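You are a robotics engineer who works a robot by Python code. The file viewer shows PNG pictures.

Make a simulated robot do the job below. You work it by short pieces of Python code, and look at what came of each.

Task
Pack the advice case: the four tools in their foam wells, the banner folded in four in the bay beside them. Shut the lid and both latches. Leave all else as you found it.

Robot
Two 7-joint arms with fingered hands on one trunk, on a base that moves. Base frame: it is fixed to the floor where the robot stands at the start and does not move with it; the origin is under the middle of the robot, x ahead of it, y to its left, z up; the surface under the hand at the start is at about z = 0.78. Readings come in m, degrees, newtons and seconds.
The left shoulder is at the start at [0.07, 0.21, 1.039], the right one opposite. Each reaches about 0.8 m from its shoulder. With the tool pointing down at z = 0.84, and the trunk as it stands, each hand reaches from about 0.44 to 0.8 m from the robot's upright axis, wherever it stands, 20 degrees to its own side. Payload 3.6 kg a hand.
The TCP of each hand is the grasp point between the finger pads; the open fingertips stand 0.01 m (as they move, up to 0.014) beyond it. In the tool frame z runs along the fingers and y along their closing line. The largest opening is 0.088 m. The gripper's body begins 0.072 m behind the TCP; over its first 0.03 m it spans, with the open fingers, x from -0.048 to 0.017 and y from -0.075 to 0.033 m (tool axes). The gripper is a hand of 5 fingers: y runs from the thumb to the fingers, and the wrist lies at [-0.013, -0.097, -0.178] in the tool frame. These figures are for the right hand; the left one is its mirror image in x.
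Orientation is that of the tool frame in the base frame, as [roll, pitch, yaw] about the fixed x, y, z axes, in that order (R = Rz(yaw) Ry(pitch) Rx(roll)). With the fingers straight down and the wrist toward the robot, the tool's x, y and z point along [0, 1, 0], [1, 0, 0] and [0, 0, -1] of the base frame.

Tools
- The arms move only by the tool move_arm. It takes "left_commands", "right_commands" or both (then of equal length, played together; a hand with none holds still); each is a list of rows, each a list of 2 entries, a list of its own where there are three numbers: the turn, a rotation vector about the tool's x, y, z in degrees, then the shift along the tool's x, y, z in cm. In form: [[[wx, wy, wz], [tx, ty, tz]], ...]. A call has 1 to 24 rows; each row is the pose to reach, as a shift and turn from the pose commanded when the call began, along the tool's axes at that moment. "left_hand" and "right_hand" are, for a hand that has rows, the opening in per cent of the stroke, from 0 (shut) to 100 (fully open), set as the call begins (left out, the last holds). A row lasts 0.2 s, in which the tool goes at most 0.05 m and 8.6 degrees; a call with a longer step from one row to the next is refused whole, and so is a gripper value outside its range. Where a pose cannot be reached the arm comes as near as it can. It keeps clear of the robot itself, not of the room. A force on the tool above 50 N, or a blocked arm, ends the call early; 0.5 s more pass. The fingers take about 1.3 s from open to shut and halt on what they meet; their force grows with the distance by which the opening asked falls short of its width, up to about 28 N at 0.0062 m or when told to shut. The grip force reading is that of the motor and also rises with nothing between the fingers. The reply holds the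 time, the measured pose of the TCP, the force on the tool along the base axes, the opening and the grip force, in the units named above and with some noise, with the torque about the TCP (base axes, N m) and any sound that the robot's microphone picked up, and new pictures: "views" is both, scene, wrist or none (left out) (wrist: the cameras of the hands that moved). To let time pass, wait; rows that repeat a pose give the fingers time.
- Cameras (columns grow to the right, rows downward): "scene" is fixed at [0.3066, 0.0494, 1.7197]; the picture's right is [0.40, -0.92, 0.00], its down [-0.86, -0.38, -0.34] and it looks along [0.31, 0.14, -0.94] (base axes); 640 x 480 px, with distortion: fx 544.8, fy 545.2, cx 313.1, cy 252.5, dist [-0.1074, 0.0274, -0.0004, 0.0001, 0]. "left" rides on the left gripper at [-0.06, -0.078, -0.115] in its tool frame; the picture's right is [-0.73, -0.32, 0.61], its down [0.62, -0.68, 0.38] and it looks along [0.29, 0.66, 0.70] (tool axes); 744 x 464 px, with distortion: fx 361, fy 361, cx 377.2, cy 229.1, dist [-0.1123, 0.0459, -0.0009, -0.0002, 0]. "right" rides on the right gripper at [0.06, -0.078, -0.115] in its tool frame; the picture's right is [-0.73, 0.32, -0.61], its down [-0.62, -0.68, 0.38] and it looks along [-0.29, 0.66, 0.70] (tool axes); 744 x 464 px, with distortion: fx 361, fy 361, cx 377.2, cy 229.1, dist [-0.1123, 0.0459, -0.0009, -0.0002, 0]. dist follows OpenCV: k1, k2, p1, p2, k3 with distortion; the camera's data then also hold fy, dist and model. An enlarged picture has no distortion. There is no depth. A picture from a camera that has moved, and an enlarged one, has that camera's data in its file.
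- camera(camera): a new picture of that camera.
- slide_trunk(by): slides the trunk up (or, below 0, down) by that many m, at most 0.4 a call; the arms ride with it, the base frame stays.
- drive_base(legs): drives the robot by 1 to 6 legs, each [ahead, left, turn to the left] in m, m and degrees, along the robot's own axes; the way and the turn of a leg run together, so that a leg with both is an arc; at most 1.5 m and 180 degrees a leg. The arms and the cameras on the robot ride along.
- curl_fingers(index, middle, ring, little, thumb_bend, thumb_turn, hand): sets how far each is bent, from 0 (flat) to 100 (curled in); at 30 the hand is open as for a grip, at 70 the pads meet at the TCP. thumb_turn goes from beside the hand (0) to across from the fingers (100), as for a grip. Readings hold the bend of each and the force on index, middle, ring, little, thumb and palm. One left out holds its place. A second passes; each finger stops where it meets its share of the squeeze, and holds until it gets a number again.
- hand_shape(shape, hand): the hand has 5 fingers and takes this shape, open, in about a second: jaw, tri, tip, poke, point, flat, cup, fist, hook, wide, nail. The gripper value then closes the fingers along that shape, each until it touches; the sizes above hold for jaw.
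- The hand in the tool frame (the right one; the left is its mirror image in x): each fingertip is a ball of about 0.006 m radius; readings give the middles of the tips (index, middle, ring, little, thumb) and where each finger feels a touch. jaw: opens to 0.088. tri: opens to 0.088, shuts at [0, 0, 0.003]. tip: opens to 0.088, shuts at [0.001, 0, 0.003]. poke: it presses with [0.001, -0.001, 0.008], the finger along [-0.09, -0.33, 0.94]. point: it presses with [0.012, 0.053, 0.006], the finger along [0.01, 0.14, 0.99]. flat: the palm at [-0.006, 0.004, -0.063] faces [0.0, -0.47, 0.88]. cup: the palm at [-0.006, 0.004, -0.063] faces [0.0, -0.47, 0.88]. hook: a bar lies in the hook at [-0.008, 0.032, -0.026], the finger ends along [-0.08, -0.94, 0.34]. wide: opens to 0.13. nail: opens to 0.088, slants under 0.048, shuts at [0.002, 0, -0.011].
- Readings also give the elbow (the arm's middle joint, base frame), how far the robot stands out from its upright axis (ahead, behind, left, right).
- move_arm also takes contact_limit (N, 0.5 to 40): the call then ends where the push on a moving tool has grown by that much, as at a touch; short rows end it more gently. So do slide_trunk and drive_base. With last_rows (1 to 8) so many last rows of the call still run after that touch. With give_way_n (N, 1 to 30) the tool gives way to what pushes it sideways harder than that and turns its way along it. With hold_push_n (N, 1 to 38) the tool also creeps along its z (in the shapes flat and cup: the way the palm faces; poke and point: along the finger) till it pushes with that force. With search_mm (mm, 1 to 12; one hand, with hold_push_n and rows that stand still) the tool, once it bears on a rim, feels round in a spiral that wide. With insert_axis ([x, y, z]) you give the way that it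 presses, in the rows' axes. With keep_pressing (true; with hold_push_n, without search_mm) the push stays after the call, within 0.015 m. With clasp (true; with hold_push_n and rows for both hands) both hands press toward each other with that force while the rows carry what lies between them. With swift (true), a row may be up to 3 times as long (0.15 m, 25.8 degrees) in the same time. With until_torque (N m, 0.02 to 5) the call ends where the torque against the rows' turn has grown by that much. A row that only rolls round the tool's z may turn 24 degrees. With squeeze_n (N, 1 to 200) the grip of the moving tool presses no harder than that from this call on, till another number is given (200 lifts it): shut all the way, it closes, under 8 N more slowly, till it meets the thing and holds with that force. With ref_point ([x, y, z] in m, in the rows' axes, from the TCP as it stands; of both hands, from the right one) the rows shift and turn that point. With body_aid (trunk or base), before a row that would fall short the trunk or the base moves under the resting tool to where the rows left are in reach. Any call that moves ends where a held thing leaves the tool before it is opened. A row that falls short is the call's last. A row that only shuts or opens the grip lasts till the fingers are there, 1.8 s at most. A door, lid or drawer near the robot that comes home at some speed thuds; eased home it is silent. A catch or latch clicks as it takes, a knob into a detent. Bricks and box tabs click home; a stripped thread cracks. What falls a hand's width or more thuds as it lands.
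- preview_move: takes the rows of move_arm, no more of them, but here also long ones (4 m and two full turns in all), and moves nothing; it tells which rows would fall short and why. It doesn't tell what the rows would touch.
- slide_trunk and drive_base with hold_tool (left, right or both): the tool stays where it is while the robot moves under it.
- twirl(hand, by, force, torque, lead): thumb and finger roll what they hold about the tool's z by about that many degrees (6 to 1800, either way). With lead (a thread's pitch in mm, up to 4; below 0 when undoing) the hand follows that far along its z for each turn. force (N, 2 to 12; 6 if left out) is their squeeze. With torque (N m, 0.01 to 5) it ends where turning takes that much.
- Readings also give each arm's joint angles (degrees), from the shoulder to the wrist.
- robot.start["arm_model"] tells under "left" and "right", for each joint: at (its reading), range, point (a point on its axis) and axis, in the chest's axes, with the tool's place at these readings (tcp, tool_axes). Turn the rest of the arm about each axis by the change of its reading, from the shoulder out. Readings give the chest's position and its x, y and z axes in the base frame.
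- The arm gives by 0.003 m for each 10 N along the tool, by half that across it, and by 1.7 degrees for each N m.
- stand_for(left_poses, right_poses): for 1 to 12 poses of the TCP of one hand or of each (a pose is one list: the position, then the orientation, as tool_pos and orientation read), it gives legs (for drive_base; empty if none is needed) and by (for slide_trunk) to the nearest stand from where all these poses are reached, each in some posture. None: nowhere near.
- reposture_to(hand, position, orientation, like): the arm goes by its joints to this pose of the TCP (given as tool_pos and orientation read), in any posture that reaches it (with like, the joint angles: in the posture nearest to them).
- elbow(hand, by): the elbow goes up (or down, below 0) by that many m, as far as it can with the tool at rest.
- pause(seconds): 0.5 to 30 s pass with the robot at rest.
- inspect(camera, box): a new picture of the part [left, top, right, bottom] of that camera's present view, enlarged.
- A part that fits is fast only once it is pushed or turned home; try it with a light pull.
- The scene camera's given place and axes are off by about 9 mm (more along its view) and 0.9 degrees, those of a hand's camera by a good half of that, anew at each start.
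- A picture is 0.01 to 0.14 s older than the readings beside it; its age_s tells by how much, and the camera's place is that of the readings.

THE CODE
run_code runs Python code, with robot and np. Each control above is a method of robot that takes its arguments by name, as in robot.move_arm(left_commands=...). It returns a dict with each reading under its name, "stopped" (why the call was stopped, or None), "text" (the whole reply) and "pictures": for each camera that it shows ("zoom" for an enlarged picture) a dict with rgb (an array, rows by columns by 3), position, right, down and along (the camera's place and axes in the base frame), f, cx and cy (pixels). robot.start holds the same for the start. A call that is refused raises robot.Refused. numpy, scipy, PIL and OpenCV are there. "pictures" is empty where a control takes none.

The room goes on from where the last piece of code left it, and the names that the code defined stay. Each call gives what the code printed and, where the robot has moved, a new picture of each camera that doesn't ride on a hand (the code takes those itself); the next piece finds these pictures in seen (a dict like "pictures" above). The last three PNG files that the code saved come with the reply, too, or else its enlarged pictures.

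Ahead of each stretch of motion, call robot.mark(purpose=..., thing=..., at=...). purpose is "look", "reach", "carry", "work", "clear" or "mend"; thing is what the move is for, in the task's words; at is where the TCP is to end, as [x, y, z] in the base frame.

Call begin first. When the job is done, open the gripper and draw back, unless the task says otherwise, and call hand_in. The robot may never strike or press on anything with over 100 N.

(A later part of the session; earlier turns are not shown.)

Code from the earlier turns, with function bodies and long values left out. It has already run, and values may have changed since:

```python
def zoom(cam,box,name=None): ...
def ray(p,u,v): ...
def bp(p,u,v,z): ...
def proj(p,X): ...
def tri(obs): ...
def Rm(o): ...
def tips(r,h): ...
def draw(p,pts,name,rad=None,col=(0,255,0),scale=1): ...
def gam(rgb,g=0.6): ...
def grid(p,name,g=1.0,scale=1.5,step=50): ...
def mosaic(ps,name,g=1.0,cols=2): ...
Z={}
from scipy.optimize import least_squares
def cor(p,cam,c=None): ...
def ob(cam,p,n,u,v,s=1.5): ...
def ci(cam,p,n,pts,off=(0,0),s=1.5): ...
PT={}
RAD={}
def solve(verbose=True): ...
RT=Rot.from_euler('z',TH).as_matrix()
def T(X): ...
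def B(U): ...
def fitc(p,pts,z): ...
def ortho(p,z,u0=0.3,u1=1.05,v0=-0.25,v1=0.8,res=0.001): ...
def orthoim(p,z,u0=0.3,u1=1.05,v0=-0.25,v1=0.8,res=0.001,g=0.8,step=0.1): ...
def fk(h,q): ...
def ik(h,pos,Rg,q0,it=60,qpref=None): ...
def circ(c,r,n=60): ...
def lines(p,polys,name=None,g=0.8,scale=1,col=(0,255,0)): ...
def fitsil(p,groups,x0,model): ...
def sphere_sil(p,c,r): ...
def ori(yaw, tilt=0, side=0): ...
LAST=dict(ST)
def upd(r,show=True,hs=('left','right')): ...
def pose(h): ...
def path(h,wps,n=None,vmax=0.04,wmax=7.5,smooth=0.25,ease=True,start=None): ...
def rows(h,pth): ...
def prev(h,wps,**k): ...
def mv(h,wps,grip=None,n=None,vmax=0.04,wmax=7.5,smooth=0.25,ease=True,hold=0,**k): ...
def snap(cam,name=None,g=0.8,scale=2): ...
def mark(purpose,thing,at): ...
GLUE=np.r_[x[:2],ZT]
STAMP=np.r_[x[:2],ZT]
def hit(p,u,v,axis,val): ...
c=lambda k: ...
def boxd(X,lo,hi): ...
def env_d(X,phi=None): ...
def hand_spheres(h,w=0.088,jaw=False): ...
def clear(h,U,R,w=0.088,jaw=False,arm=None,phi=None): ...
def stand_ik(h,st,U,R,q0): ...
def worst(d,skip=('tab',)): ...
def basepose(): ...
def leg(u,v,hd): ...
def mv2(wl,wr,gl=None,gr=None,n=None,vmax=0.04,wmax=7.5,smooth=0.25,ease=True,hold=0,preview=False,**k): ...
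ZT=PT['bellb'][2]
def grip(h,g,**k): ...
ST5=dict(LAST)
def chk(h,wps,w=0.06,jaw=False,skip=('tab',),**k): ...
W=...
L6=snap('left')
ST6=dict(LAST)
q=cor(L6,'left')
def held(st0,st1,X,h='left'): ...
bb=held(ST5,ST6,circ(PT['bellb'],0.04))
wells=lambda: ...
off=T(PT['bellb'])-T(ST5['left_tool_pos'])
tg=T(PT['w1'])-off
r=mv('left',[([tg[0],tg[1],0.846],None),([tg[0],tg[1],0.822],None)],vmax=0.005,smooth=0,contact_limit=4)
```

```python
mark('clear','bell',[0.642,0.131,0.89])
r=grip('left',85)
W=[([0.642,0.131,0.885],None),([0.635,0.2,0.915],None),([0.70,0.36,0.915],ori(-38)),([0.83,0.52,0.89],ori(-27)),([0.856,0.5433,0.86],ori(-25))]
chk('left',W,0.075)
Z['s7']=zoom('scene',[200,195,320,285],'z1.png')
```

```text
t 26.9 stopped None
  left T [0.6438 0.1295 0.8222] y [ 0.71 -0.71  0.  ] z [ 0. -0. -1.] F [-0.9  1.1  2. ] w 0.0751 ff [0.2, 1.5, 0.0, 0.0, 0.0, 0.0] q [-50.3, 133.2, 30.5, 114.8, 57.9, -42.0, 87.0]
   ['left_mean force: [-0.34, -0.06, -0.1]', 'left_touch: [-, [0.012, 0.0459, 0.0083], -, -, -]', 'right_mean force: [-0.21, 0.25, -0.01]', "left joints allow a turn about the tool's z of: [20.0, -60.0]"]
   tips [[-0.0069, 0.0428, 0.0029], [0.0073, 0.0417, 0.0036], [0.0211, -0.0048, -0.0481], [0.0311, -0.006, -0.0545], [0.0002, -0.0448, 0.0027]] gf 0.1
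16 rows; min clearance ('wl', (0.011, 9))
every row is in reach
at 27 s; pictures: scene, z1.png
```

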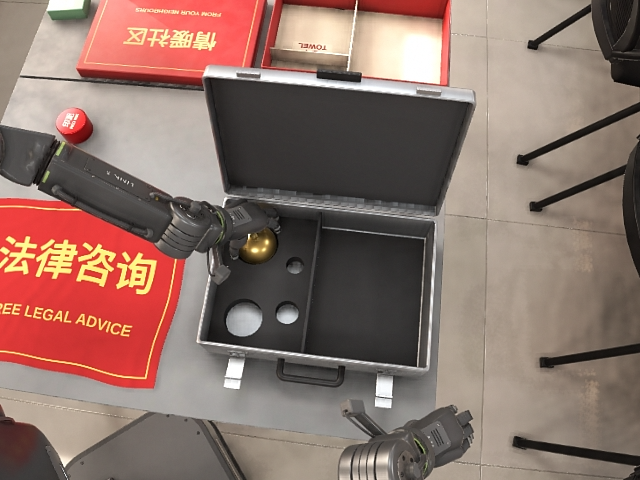

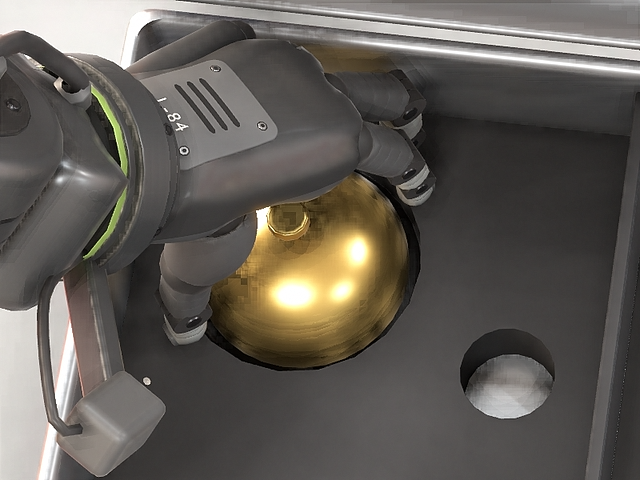

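```python
mark('reach','ink pad',[0.856,0.5433,0.812])
r=mv('left',W); print(T(r['left_elbow']))
L8=snap('left'); ST8=dict(LAST); q=cor(L8,'left')
lines(q,[circ(PT['inkb'],0.0328),circ(PT['inkb']+[0,0,0.036],0.0315)],'z1.png',scale=2)
Z['l8']=zoom('left',[370,230,590,380],'z2.png')
Z['s8']=zoom('scene',[215,210,295,270],'z3.png')
```

```text
t 31.2 stopped None
  left T [0.8564 0.5445 0.8604] y [ 0.91 -0.42 -0.  ] z [-0.  0. -1.] F [0.4 0.3 0.5] w 0.075 ff [0.1, 0.0, 0.0, 0.0, 0.0, 0.0] q [43.9, 111.6, -64.2, 84.7, 108.1, -36.9, -0.6]
   ["left joints allow a turn about the tool's z of: [50.0, -130.0]"]
[0.5055 0.6906 1.1088]
at 31 s; pictures: scene, z1.png, z2.png, z3.png
```

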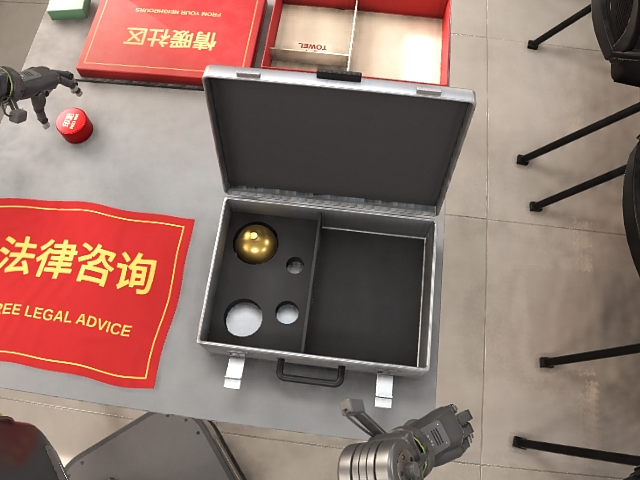

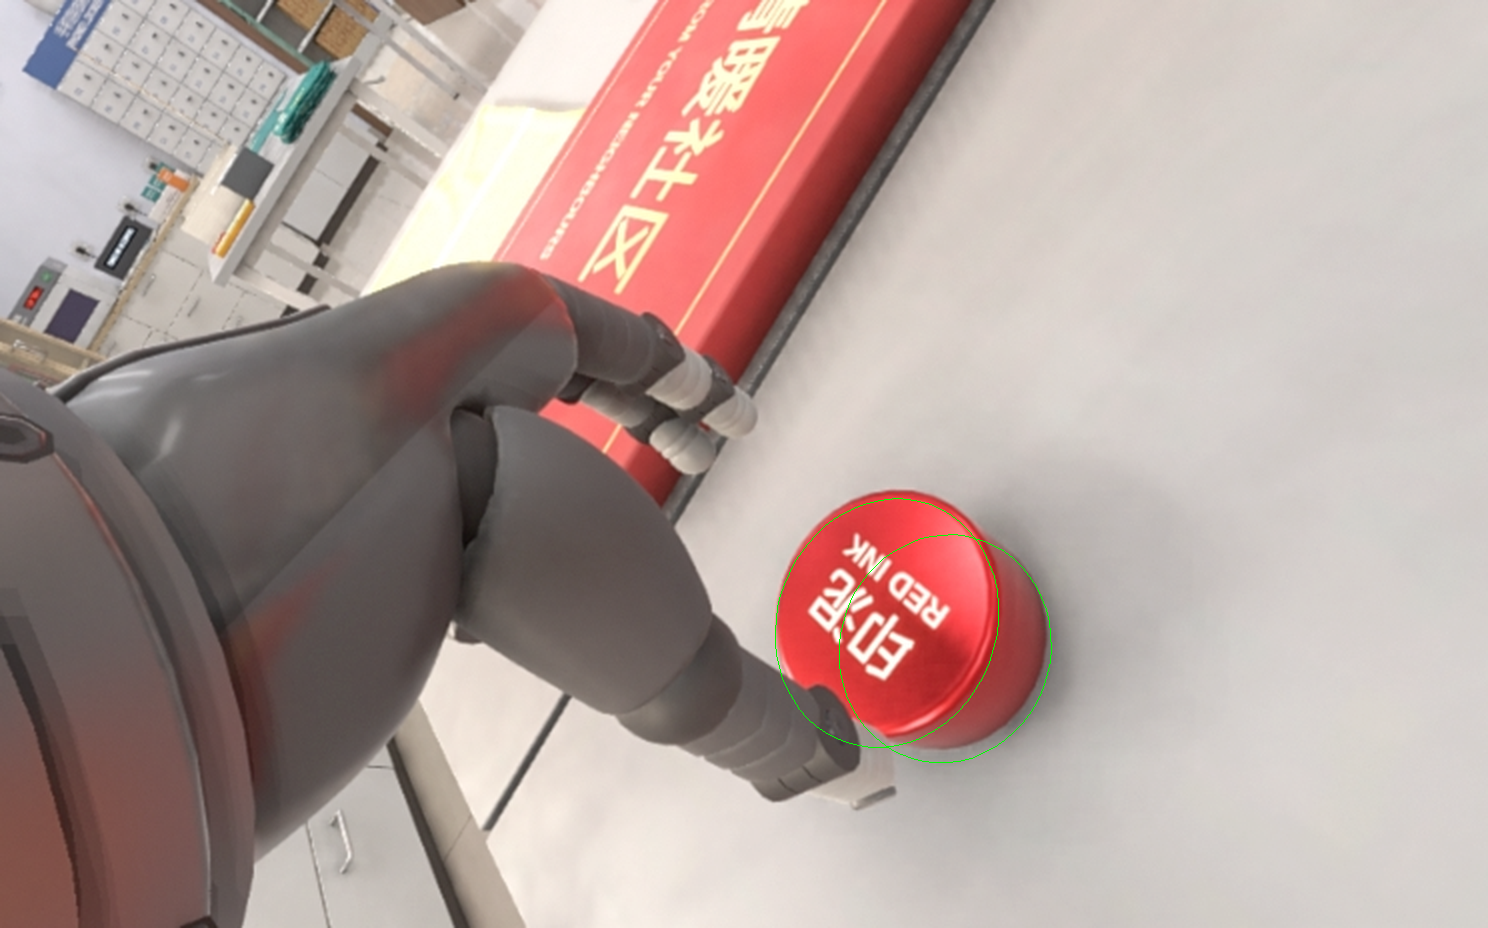

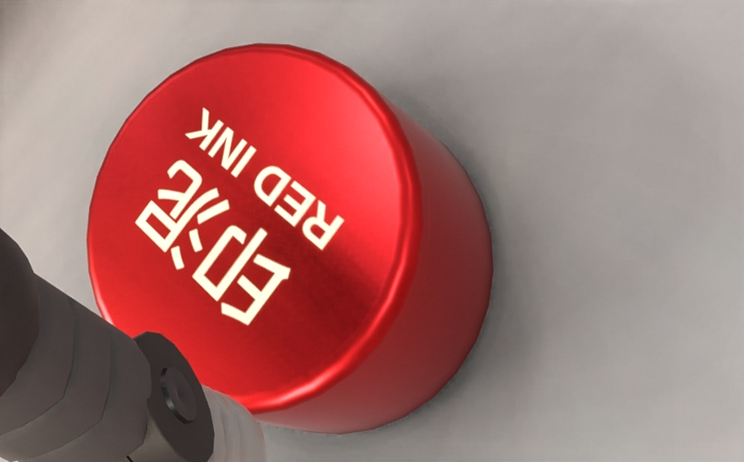

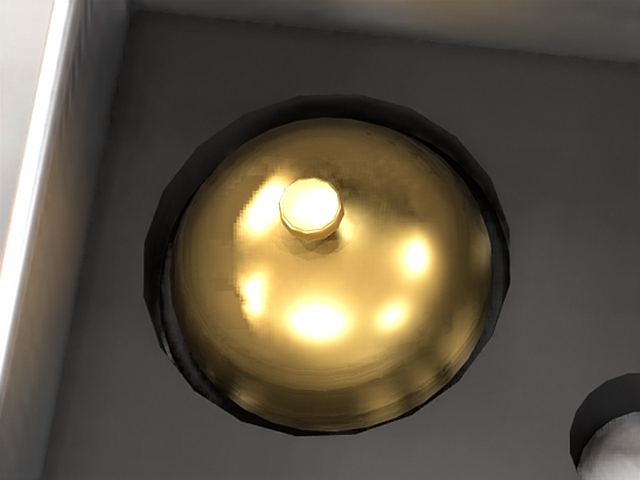

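```python
for z in (0.84,0.845,0.85,0.855): print('knob',T(bp(cor(Z['s8'],'scene'),311,204,z)))
q=cor(Z['l8'],'left')
x,e=fitsil(q,[[(455,158),(483,205),(492,265),(478,330),(440,390),(385,424),(330,434)],[(88,235),(103,165),(150,90),(200,56),(262,43),(315,52),(97,300)]],[*PT['inkb'][:2],0.031,0.036],lambda x:[(np.r_[x[:2],ZT],x[2]),(np.r_[x[:2],ZT+x[3]],x[2])]); print(T(np.r_[x[:2],0]),x,e)
INK=np.r_[x[:2],ZT]; INKR,INKH=x[2:]
print('R corner',T(tri([(q,323,249),(cor(Z['ink'],'scene'),924-640,262)])[0]))
```

```text
knob [0.6477 0.1303 0.84  ]
knob [0.6459 0.1294 0.845 ]
knob [0.644  0.1285 0.85  ]
knob [0.6421 0.1276 0.855 ]
[0.8576 0.5411 0.    ] [0.6686 0.7624 0.0318 0.0352] 0.4176391404097854
R corner [0.8384 0.5375 0.8182]
at 31 s; pictures: none, as the robot has not moved
```

```python
ui=T(INK)
r=mv('left',[([ui[0],ui[1],0.835],None),([ui[0],ui[1],0.812],None)],grip=94,vmax=0.015,smooth=0)
r=grip('left',0,squeeze_n=14); ST9=dict(LAST)
L9=snap('left'); q=cor(L9,'left'); Z['l9']=zoom('left',[310,170,530,390])
lines(cor(Z['l9'],'left'),[circ(INK,INKR),circ(INK+[0,0,INKH],INKR)],'z1.png',scale=2)
```

```text
t 32.8 stopped None
  left T [0.8565 0.5408 0.812 ] y [ 0.91 -0.42 -0.  ] z [-0. -0. -1.] F [-0.2 -0.4  0.6] w 0.0836 ff [0.0, 0.1, 0.0, 0.0, 0.1, 0.0] q [42.7, 108.3, -69.7, 84.1, 107.2, -29.8, 0.2]
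   ["left joints allow a turn about the tool's z of: [60.0, 0.0]"]
t 34.3 stopped None
  left T [0.856  0.5407 0.8119] y [ 0.91 -0.42 -0.  ] z [-0.  0. -1.] F [-1.2  0.1  0.5] w 0.0612 ff [2.7, 7.5, 0.1, 0.0, 10.1, 0.1] q [42.6, 108.4, -69.7, 84.2, 107.1, -29.7, 0.4]
   ['left_mean force: [0.06, -0.03, -0.12]', 'left_touch: [[-0.0072, 0.0351, -0.0048], [0.0071, 0.0345, 0.0039], -, -, [-0.0016, -0.0277, 0.0026]]', 'right_mean force: [-0.1, 0.02, -0.01]', "left joints allow a turn about the tool's z of: [60.0, 0.0]"]
   tips [[-0.0063, 0.0402, 0.004], [0.0082, 0.0384, 0.0032], [0.0205, -0.0054, -0.0496], [0.0309, -0.0065, -0.0543], [-0.0008, -0.0308, 0.0033]] gf 13.7
at 34 s; pictures: scene, z1.png
```

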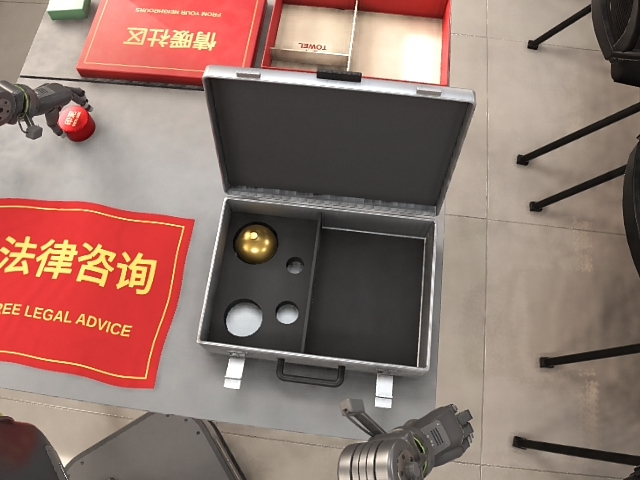

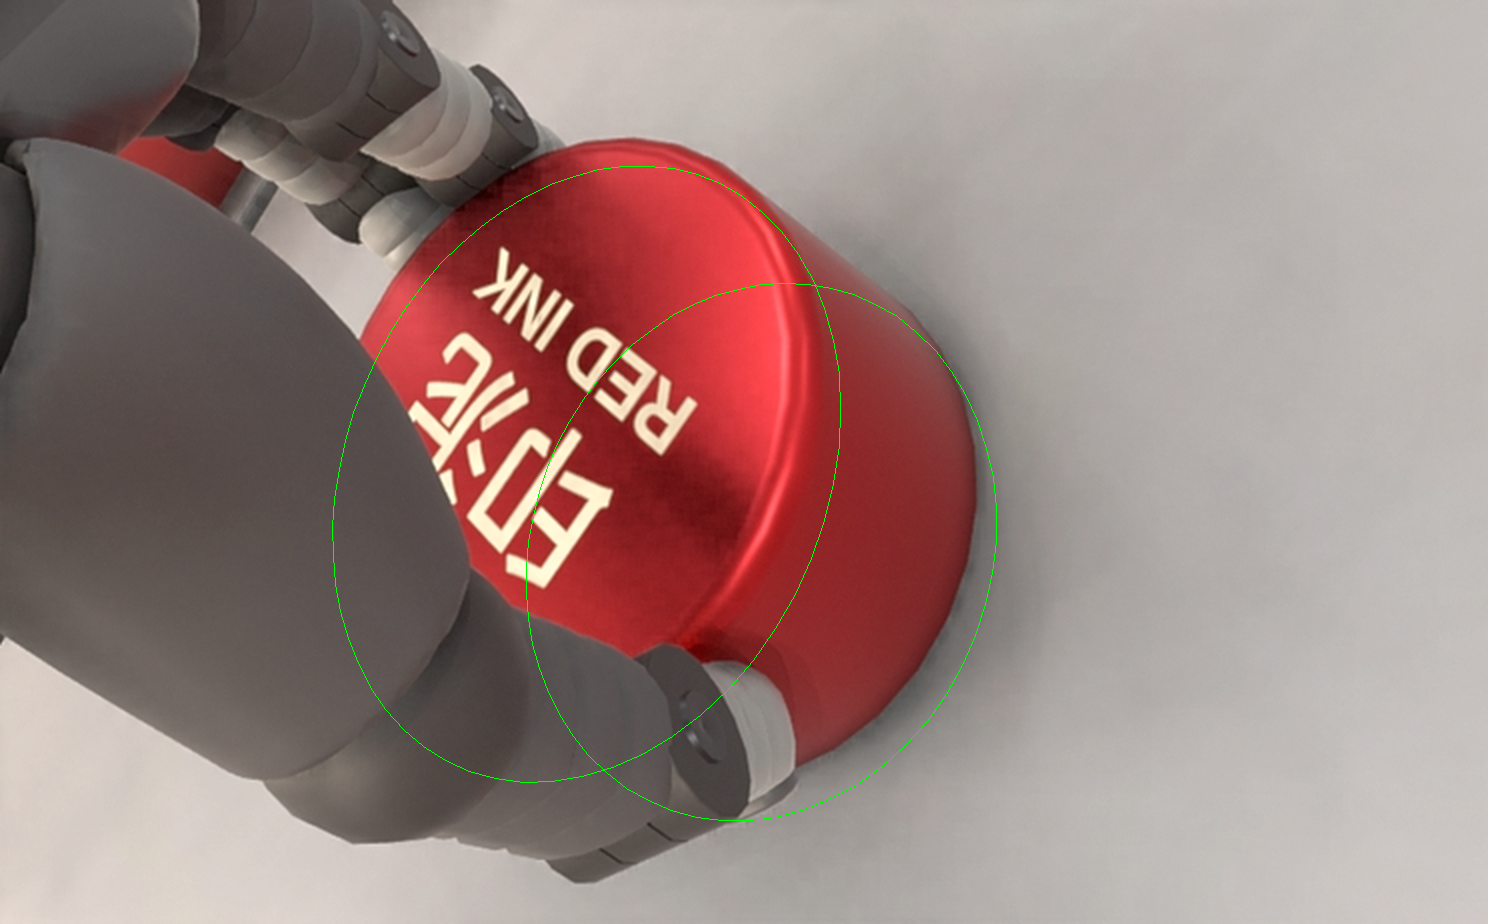

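```python
w2=T(PT['w2']); offy=(RT.T@ori(-45))[:,1]*0.004
tg=w2-offy
W=[([0.853,0.538,0.85],None),([0.76,0.44,0.915],ori(-30)),([0.56,0.22,0.92],ori(-43)),([tg[0]+0.002,tg[1],0.917],ori(-45)),([tg[0],tg[1],0.858],None)]
chk('left',W,0.062,vmax=0.035)
mark('carry','ink pad',[tg[0],tg[1],0.823])
r=mv('left',W,vmax=0.035); print(T(r['left_elbow']),r['left_touch'],r['left_fingertips'])
L10=snap('left'); ST10=dict(LAST); q=cor(L10,'left')
Z['l10']=zoom('left',[310,170,560,400])
lines(cor(Z['l10'],'left'),wells(),'z1.png',g=0.7,scale=2)
Z['s10']=zoom('scene',[190,270,310,360]); lines(cor(Z['s10'],'scene'),wells(),'z2.png',g=0.6,scale=2)
```

```text
20 rows; min clearance ('wl', (0.018, 8))
every row is in reach
t 39.5 stopped None
  left T [0.505  0.1328 0.8582] y [ 0.71 -0.71  0.  ] z [ 0.  0. -1.] F [ 0.3  0.5 -0.5] w 0.0581 ff [3.0, 9.5, 0.0, 0.0, 12.4, 0.0] q [-49.7, 139.1, 44.8, 135.2, 58.8, -62.5, 106.0]
   ['left_touch: [[-0.0067, 0.0343, -0.0003], [0.0069, 0.034, 0.0034], -, -, [0.0003, -0.0271, 0.0032]]', "left joints allow a turn about the tool's z of: [50.0, -20.0]"]
[0.5797 0.4234 1.1844] [[-0.0067, 0.0343, -0.0003], [0.0069, 0.034, 0.0034], None, None, [0.0003, -0.0271, 0.0032]] [[-0.0072, 0.0386, 0.0054], [0.0081, 0.0363, 0.0029], [0.0208, -0.0036, -0.0554], [0.031, -0.0037, -0.0596], [0.0, -0.0315, 0.0031]]
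at 39 s; pictures: scene, z1.png, z2.png
```

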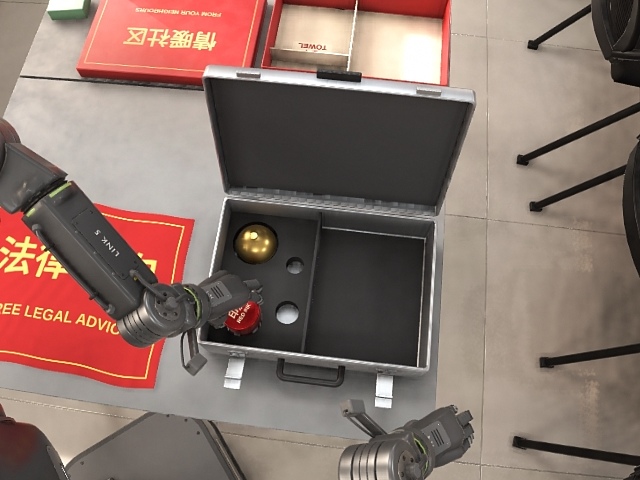

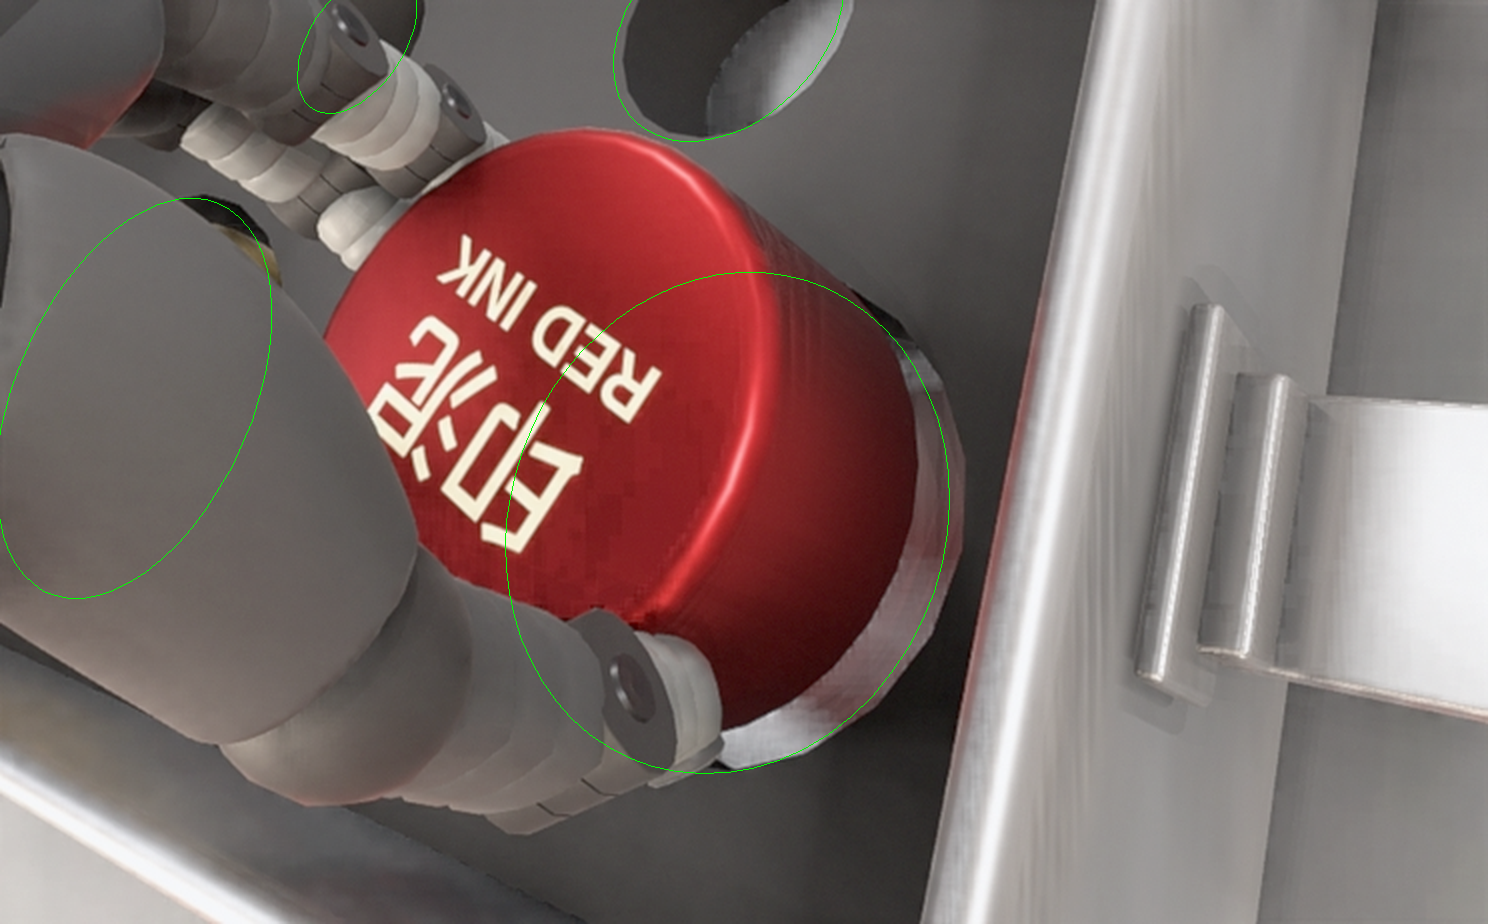

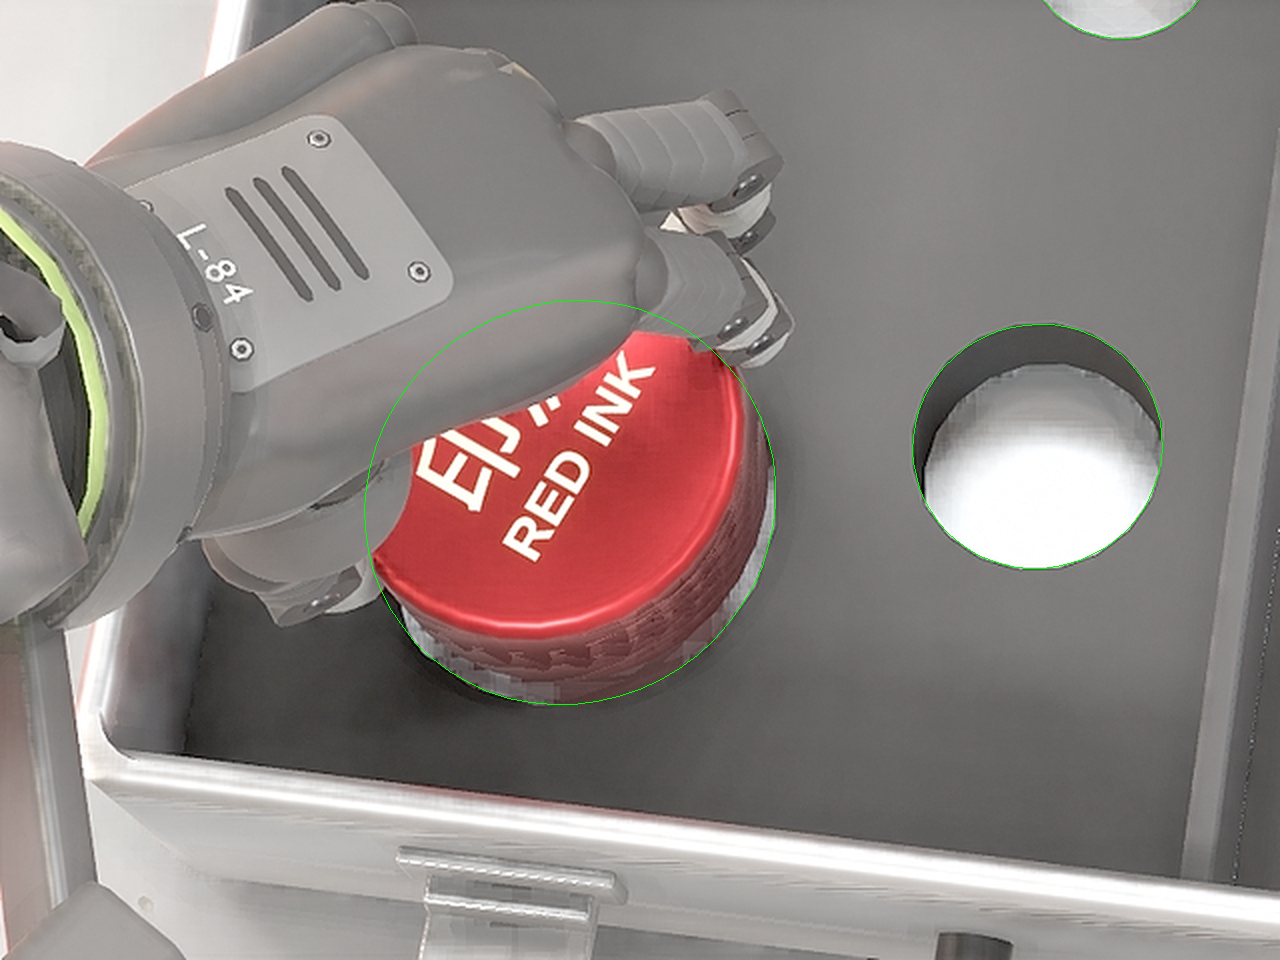

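```python
def fitr(p,pts,z,r,c0):
    Y=np.array([bp(p,u,v,z)[:2] for u,v in pts]); s=least_squares(lambda c:np.linalg.norm(Y-c,axis=1)-r,np.array(c0)[:2]); return T(np.r_[s.x,z]),np.abs(s.fun).max().round(4)
zb=ST10['left_tool_pos'][2]-(ST9['left_tool_pos'][2]-ZT); print(zb)
q=cor(Z['l10'],'left'); h2=lambda l:np.array(l)/2
a1=fitr(q,h2([(905,328),(940,380),(964,460),(962,550),(930,640),(870,705),(800,755),(735,769)]),PT['w2'][2],RAD['w2'],PT['w2'])
a2=fitr(q,h2([(885,330),(910,390),(918,465),(908,550),(870,625),(810,690),(730,728)]),zb,INKR,PT['w2'])
a3=fitr(q,h2([(330,330),(400,225),(490,152),(580,127),(650,140)]),zb+INKH,INKR,PT['w2'])
print('well',a1,'bottom',a2,'top',a3)
q=cor(Z['s10'],'scene')
print('scene bottom',fitr(q,h2([(768,460),(755,530),(715,600),(640,655),(545,675),(460,655)]),zb,INKR,PT['w2']),'top',fitr(q,h2([(748,420),(735,500),(690,575),(610,626),(525,638),(440,622),(385,582)]),zb+INKH-0.001,INKR,PT['w2']),w2)
```

```text
0.8257138572964058
well (array([0.5062, 0.1279, 0.8143]), np.float64(0.0004)) bottom (array([0.5062, 0.127 , 0.8257]), np.float64(0.0004)) top (array([0.5049, 0.128 , 0.8609]), np.float64(0.0003))
scene bottom (array([0.5094, 0.1283, 0.8257]), np.float64(0.0005)) top (array([0.508 , 0.127 , 0.8599]), np.float64(0.0005)) [0.5081 0.1289 0.8143]
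at 39 s; pictures: none, as the robot has not moved
```

```python
u0=T(LAST['left_tool_pos']); tg=u0+[-0.0005,0.0008,0]
r=mv('left',[([tg[0],tg[1],0.852],None),([tg[0],tg[1],0.8225],None)],vmax=0.005,smooth=0,contact_limit=4); print(r['left_touch'],r['left_torque'])
L11=snap('left','z1.png',0.6)
```

```text
t 42.0 stopped stopped in row 9 (left hand): the force on the tool changed by as much as was asked; the commanded pose now lies on the row's line, as far along as the tool got
  left T [0.5054 0.1323 0.8244] y [ 0.71 -0.71  0.  ] z [ 0.  0. -1.] F [ 0.  -0.6 -0.1] w 0.058 ff [3.1, 9.6, 0.0, 0.0, 12.4, 0.2] q [-55.0, 140.4, 43.1, 135.1, 51.6, -62.7, 110.9]
   ['left_touch: [[-0.007, 0.0352, 0.0013], [0.0066, 0.0334, 0.0037], -, -, [0.0003, -0.027, 0.0029]]', "left joints allow a turn about the tool's z of: [50.0, -20.0]", "stopped in row 9 (left hand): the force on the tool changed by as much as was asked; the commanded pose now lies on the row's line, as far along as the tool got"]
[[-0.007, 0.0352, 0.0013], [0.0066, 0.0334, 0.0037], None, None, [0.0003, -0.027, 0.0029]] [0.0, 0.0, -0.01]
at 42 s; pictures: scene, z1.png
```

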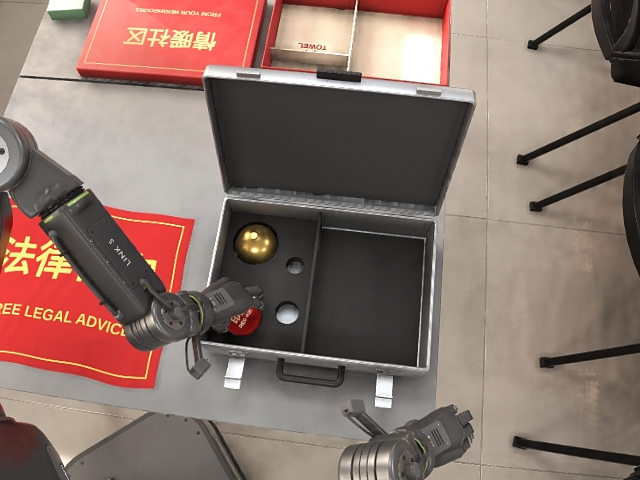

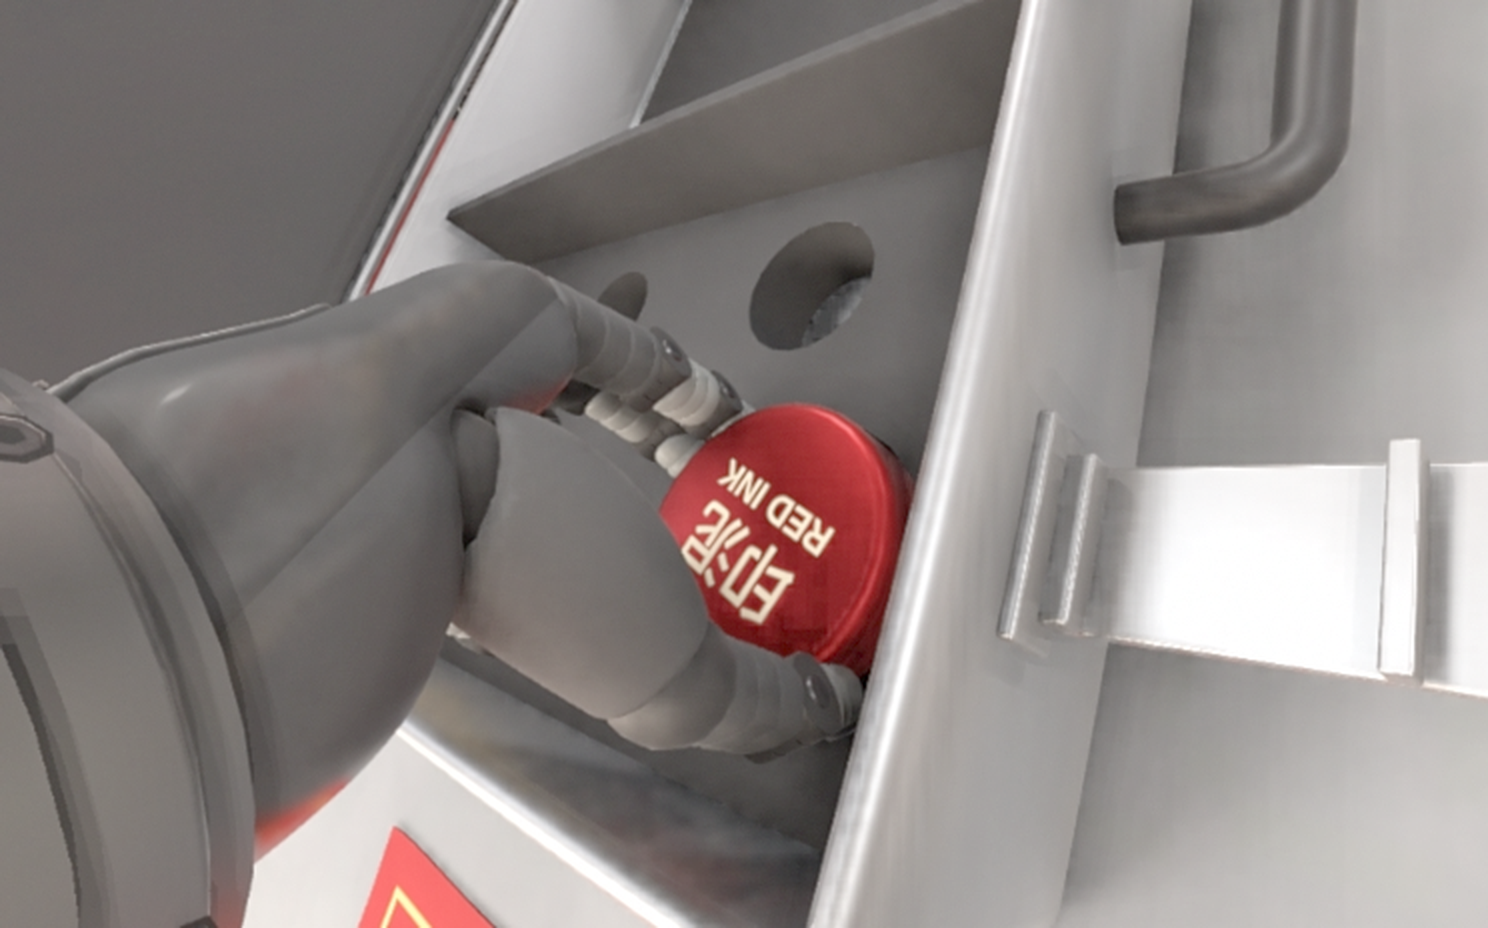

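```python
mark('clear','ink pad',[0.507,0.132,0.89])
r=grip('left',84)
RG=ori(-72,15,-18); zg=(RT.T@RG)[:,2]; print(zg,(RT.T@RG)[:,0],(RT.T@RG)[:,1])
ug=T(GLUE)+[0,0,0.059]; pre=ug-0.04*zg+[0.006,0.055,0.0]; print(ug,pre)
W=[([0.507,0.132,0.885],None),([0.56,0.22,0.92],ori(-48,3,-2)),([0.70,0.33,0.915],ori(-62,10,-12)),(pre,RG)]
chk('left',W,0.075)
for d in (0.04,0.03,0.02,0.01,0): print(d,worst(clear('left',ug-d*zg,RG,0.052)))
```

```text
t 43.6 stopped None
  left T [0.5052 0.1316 0.8243] y [ 0.71 -0.71  0.  ] z [ 0.  0. -1.] F [-0.3 -0.1  0.3] w 0.0782 ff [0.0, 0.6, 0.1, 0.1, 0.0, 0.0] q [-55.1, 140.5, 43.1, 134.9, 51.6, -62.6, 110.8]
   ['left_mean force: [-0.01, -0.25, -0.16]', 'left_touch: [-, [0.0096, 0.0464, 0.0104], -, -, -]', 'right_mean force: [-0.14, 0.11, 0.18]', "left joints allow a turn about the tool's z of: [50.0, -20.0]"]
   tips [[-0.0084, 0.0461, 0.0043], [0.0064, 0.0446, 0.0037], [0.021, -0.0055, -0.0467], [0.0311, -0.0075, -0.0533], [0.0001, -0.0444, 0.0027]] gf 6.9
[-0.2178 -0.3296 -0.9187] [ 0.9292  0.2178 -0.2985] [ 0.2985 -0.9187  0.2588]
[0.7686 0.1743 0.838 ] [0.7833 0.2425 0.8747]
13 rows; min clearance ('wl', (0.009, 9))
every row is in reach
0.04 ('lid', (0.019, 12))
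0.03 ('lid', (0.019, 12))
0.02 ('lid', (0.019, 12))
0.01 ('lid', (0.019, 13))
0 ('lid', (0.018, 13))
at 44 s; pictures: scene
```

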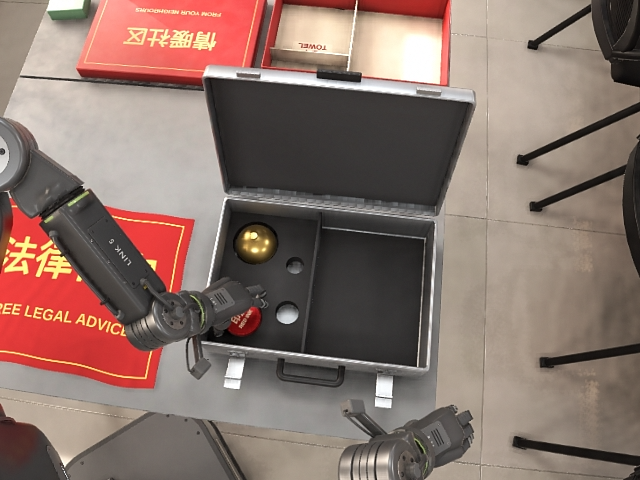

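```python
mark('reach','glue stick',ug)
W=[([0.506,0.132,0.885],None),([0.56,0.23,0.92],ori(-48,3,-2)),([0.71,0.34,0.915],ori(-62,10,-12)),(pre+[0.003,0.01,0],RG)]
r=mv('left',W,vmax=0.035); print(T(r['left_elbow']))
L12=snap('left'); ST12=dict(LAST); q=cor(L12,'left')
lines(q,[circ(GLUE,0.014),circ(GLUE+[0,0,0.0677],0.014),circ(STAMP,0.0186),circ(STAMP+[0,0,0.067],0.012)],'z1.png',scale=2)
Z['s12']=zoom('scene',[205,285,285,345],'z3.png')
```

```text
t 44.6 stopped stopped in row 3 (left hand): the held thing left the tool; the commanded pose is now the measured one
  left T [0.5049 0.1323 0.8344] y [ 0.71 -0.71  0.  ] z [ 0.  0. -1.] F [1.1 0.5 0. ] w 0.0755 ff [0.1, 0.1, 0.0, 0.1, 0.1, 0.1] q [-53.0, 140.4, 43.0, 135.1, 53.7, -62.0, 109.7]
   ["left joints allow a turn about the tool's z of: [50.0, -20.0]", 'stopped in row 3 (left hand): the held thing left the tool; the commanded pose is now the measured one']
[0.5854 0.4122 1.1705]
at 45 s; pictures: scene, z1.png, z3.png
```

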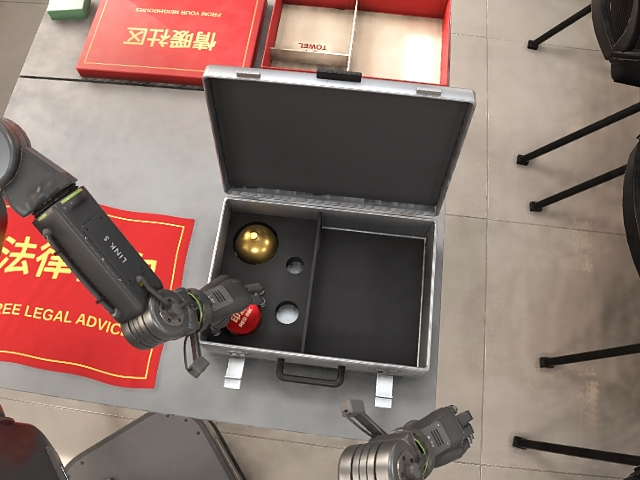

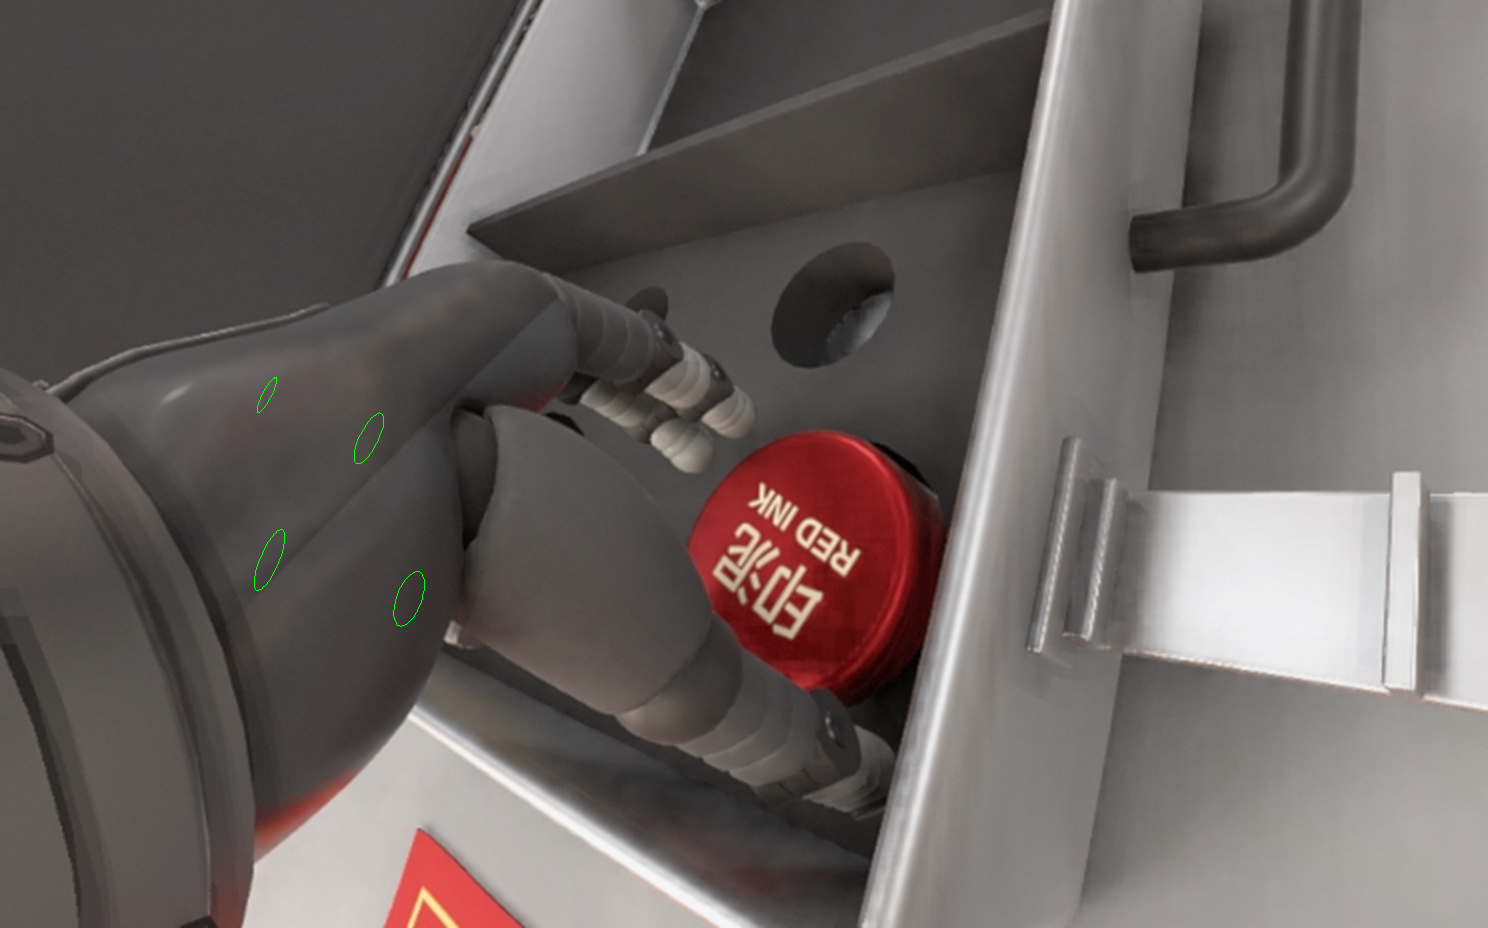

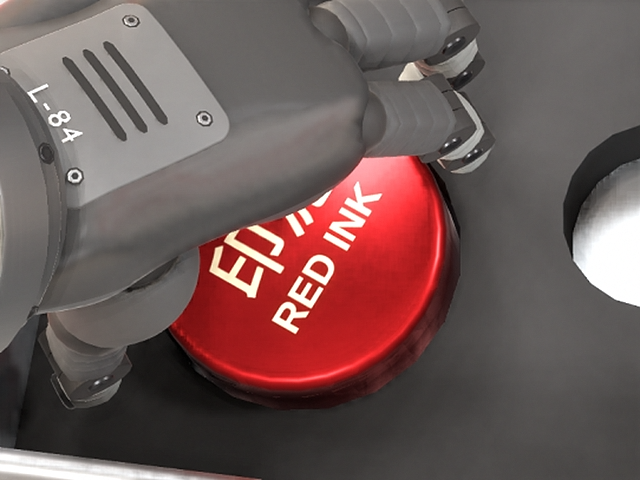

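```python
print('R corner now',tri([(cor(L12,'left'),846/2,577/2),(cor(Z['s12'],'scene'),272,321)]))
print('R corner held',tri([(cor(Z['l10'],'left'),629/2,423/2),(cor(Z['s10'],'scene'),503/2,543/2)]),ST10['left_tool_pos'])
r=mv('left',W,vmax=0.035); print(T(r['left_elbow']))
L12=snap('left'); ST12=dict(LAST); q=cor(L12,'left')
lines(q,[circ(GLUE,0.014),circ(GLUE+[0,0,0.0677],0.014),circ(STAMP,0.0186),circ(STAMP+[0,0,0.067],0.012)],'z1.png',scale=2)
Z['s12']=zoom('scene',[205,285,285,345],'z3.png')
```

```text
R corner now (array([0.4335, 0.2648, 0.8246]), [0.001, 0.001])
R corner held (array([0.4334, 0.2629, 0.86  ]), [0.0009, 0.0009]) [0.4465, 0.2708, 0.8582]
t 49.0 stopped None
  left T [0.7868 0.2529 0.8736] y [ 0.3  -0.92  0.26] z [-0.22 -0.33 -0.92] F [-0.5 -0.7  0.2] w 0.0733 ff [0.1, 0.0, 0.0, 0.0, 0.1, 0.1] q [27.5, 69.0, -10.3, 79.2, 107.7, -65.6, -28.7]
   ["left joints allow a turn about the tool's z of: [20.0, -80.0]"]
[0.5801 0.5811 0.9498]
at 49 s; pictures: scene, z1.png, z3.png
```

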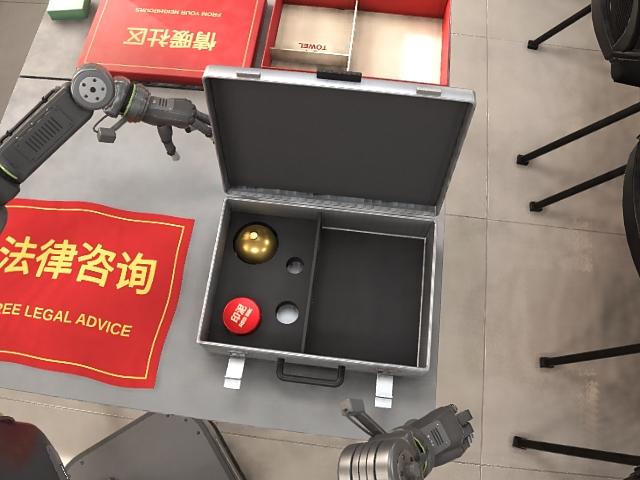

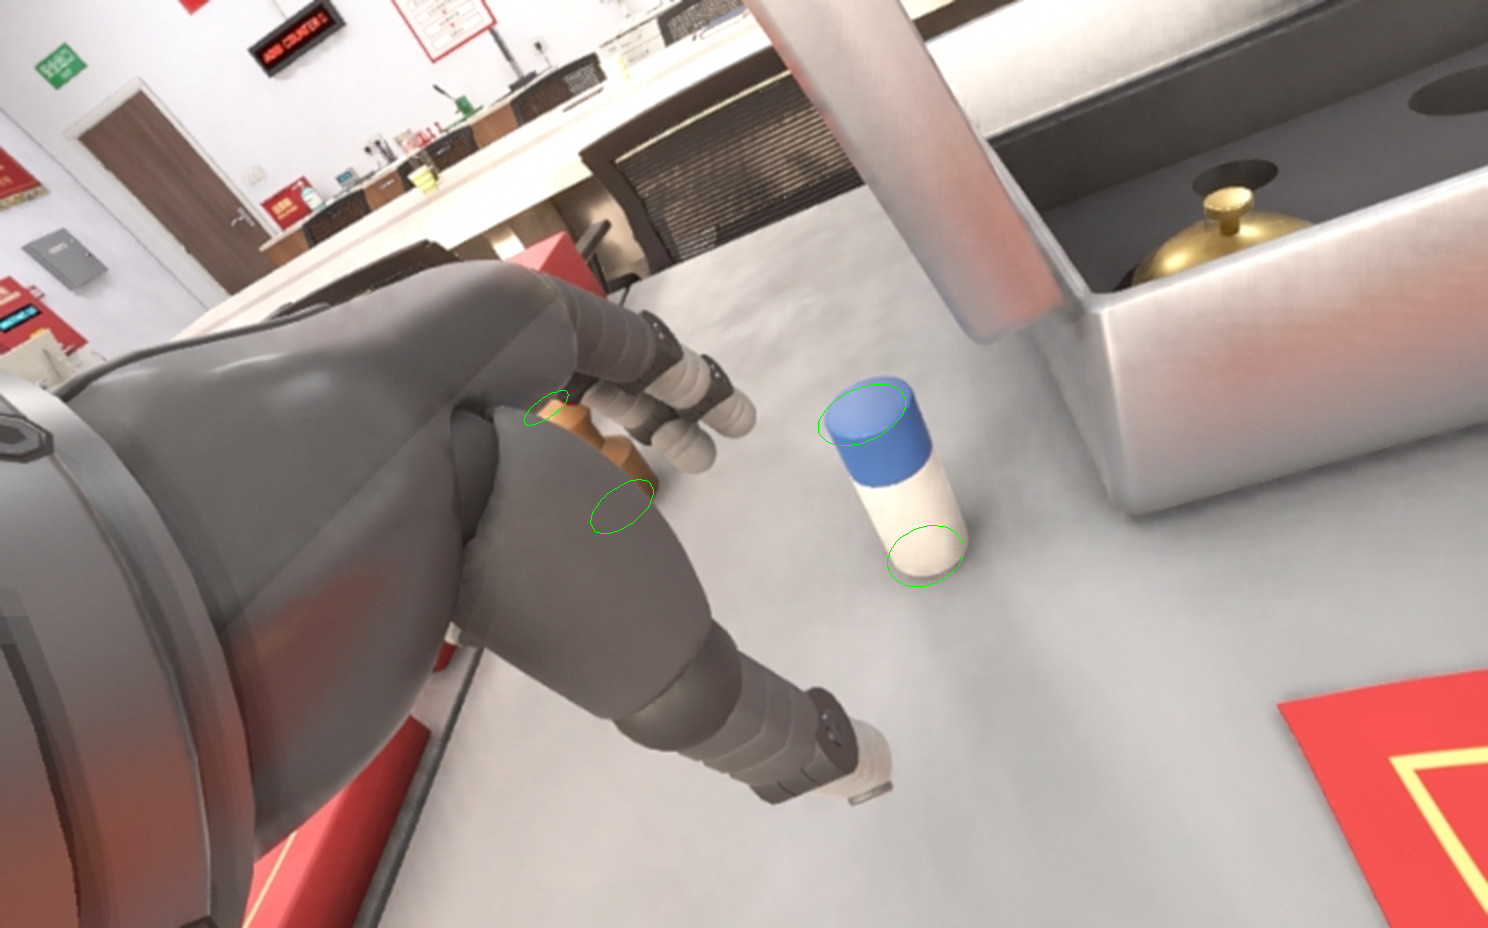

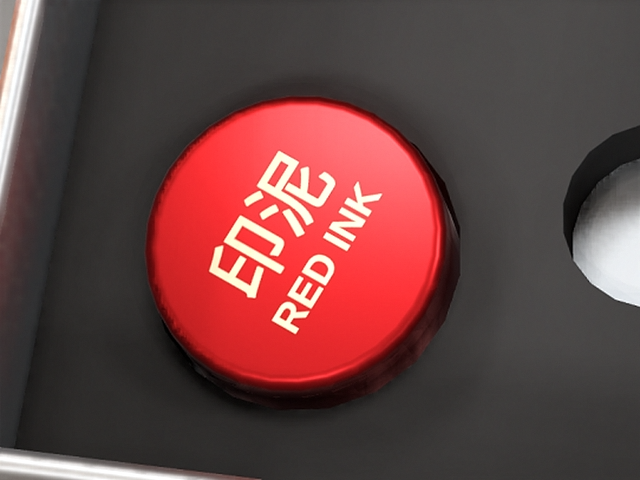

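```python
Z['l12']=zoom('left',[370,140,590,310]); q=cor(Z['l12'],'left'); grid(Z['l12'],'z1.png',0.9,2)
# well floor height from the first pictures
for z in (0.783,0.786,0.789,0.792):
    print(z,fitr(cor(Z['b'],'scene'),[(189,615-480),(215,565-480),(265,548-480),(315,570-480)],z,RAD['w2'],PT['w2']),fitr(cor(Z['ld'],'left'),[(1042-744,610-462),(1075-744,555-462),(1165-744,519-462),(1240-744,533-462),(1280-744,575-462)],z,RAD['w2'],PT['w2']))
```

```text
0.783 (array([0.509 , 0.1308, 0.783 ]), np.float64(0.0006)) (array([0.5101, 0.1265, 0.783 ]), np.float64(0.001))
0.786 (array([0.5082, 0.1302, 0.786 ]), np.float64(0.0007)) (array([0.5088, 0.1277, 0.786 ]), np.float64(0.0007))
0.789 (array([0.5075, 0.1296, 0.789 ]), np.float64(0.0007)) (array([0.5075, 0.129 , 0.789 ]), np.float64(0.0006))
0.792 (array([0.5068, 0.129 , 0.792 ]), np.float64(0.0007)) (array([0.5062, 0.1302, 0.792 ]), np.float64(0.0007))
at 49 s; pictures: z1.png
```

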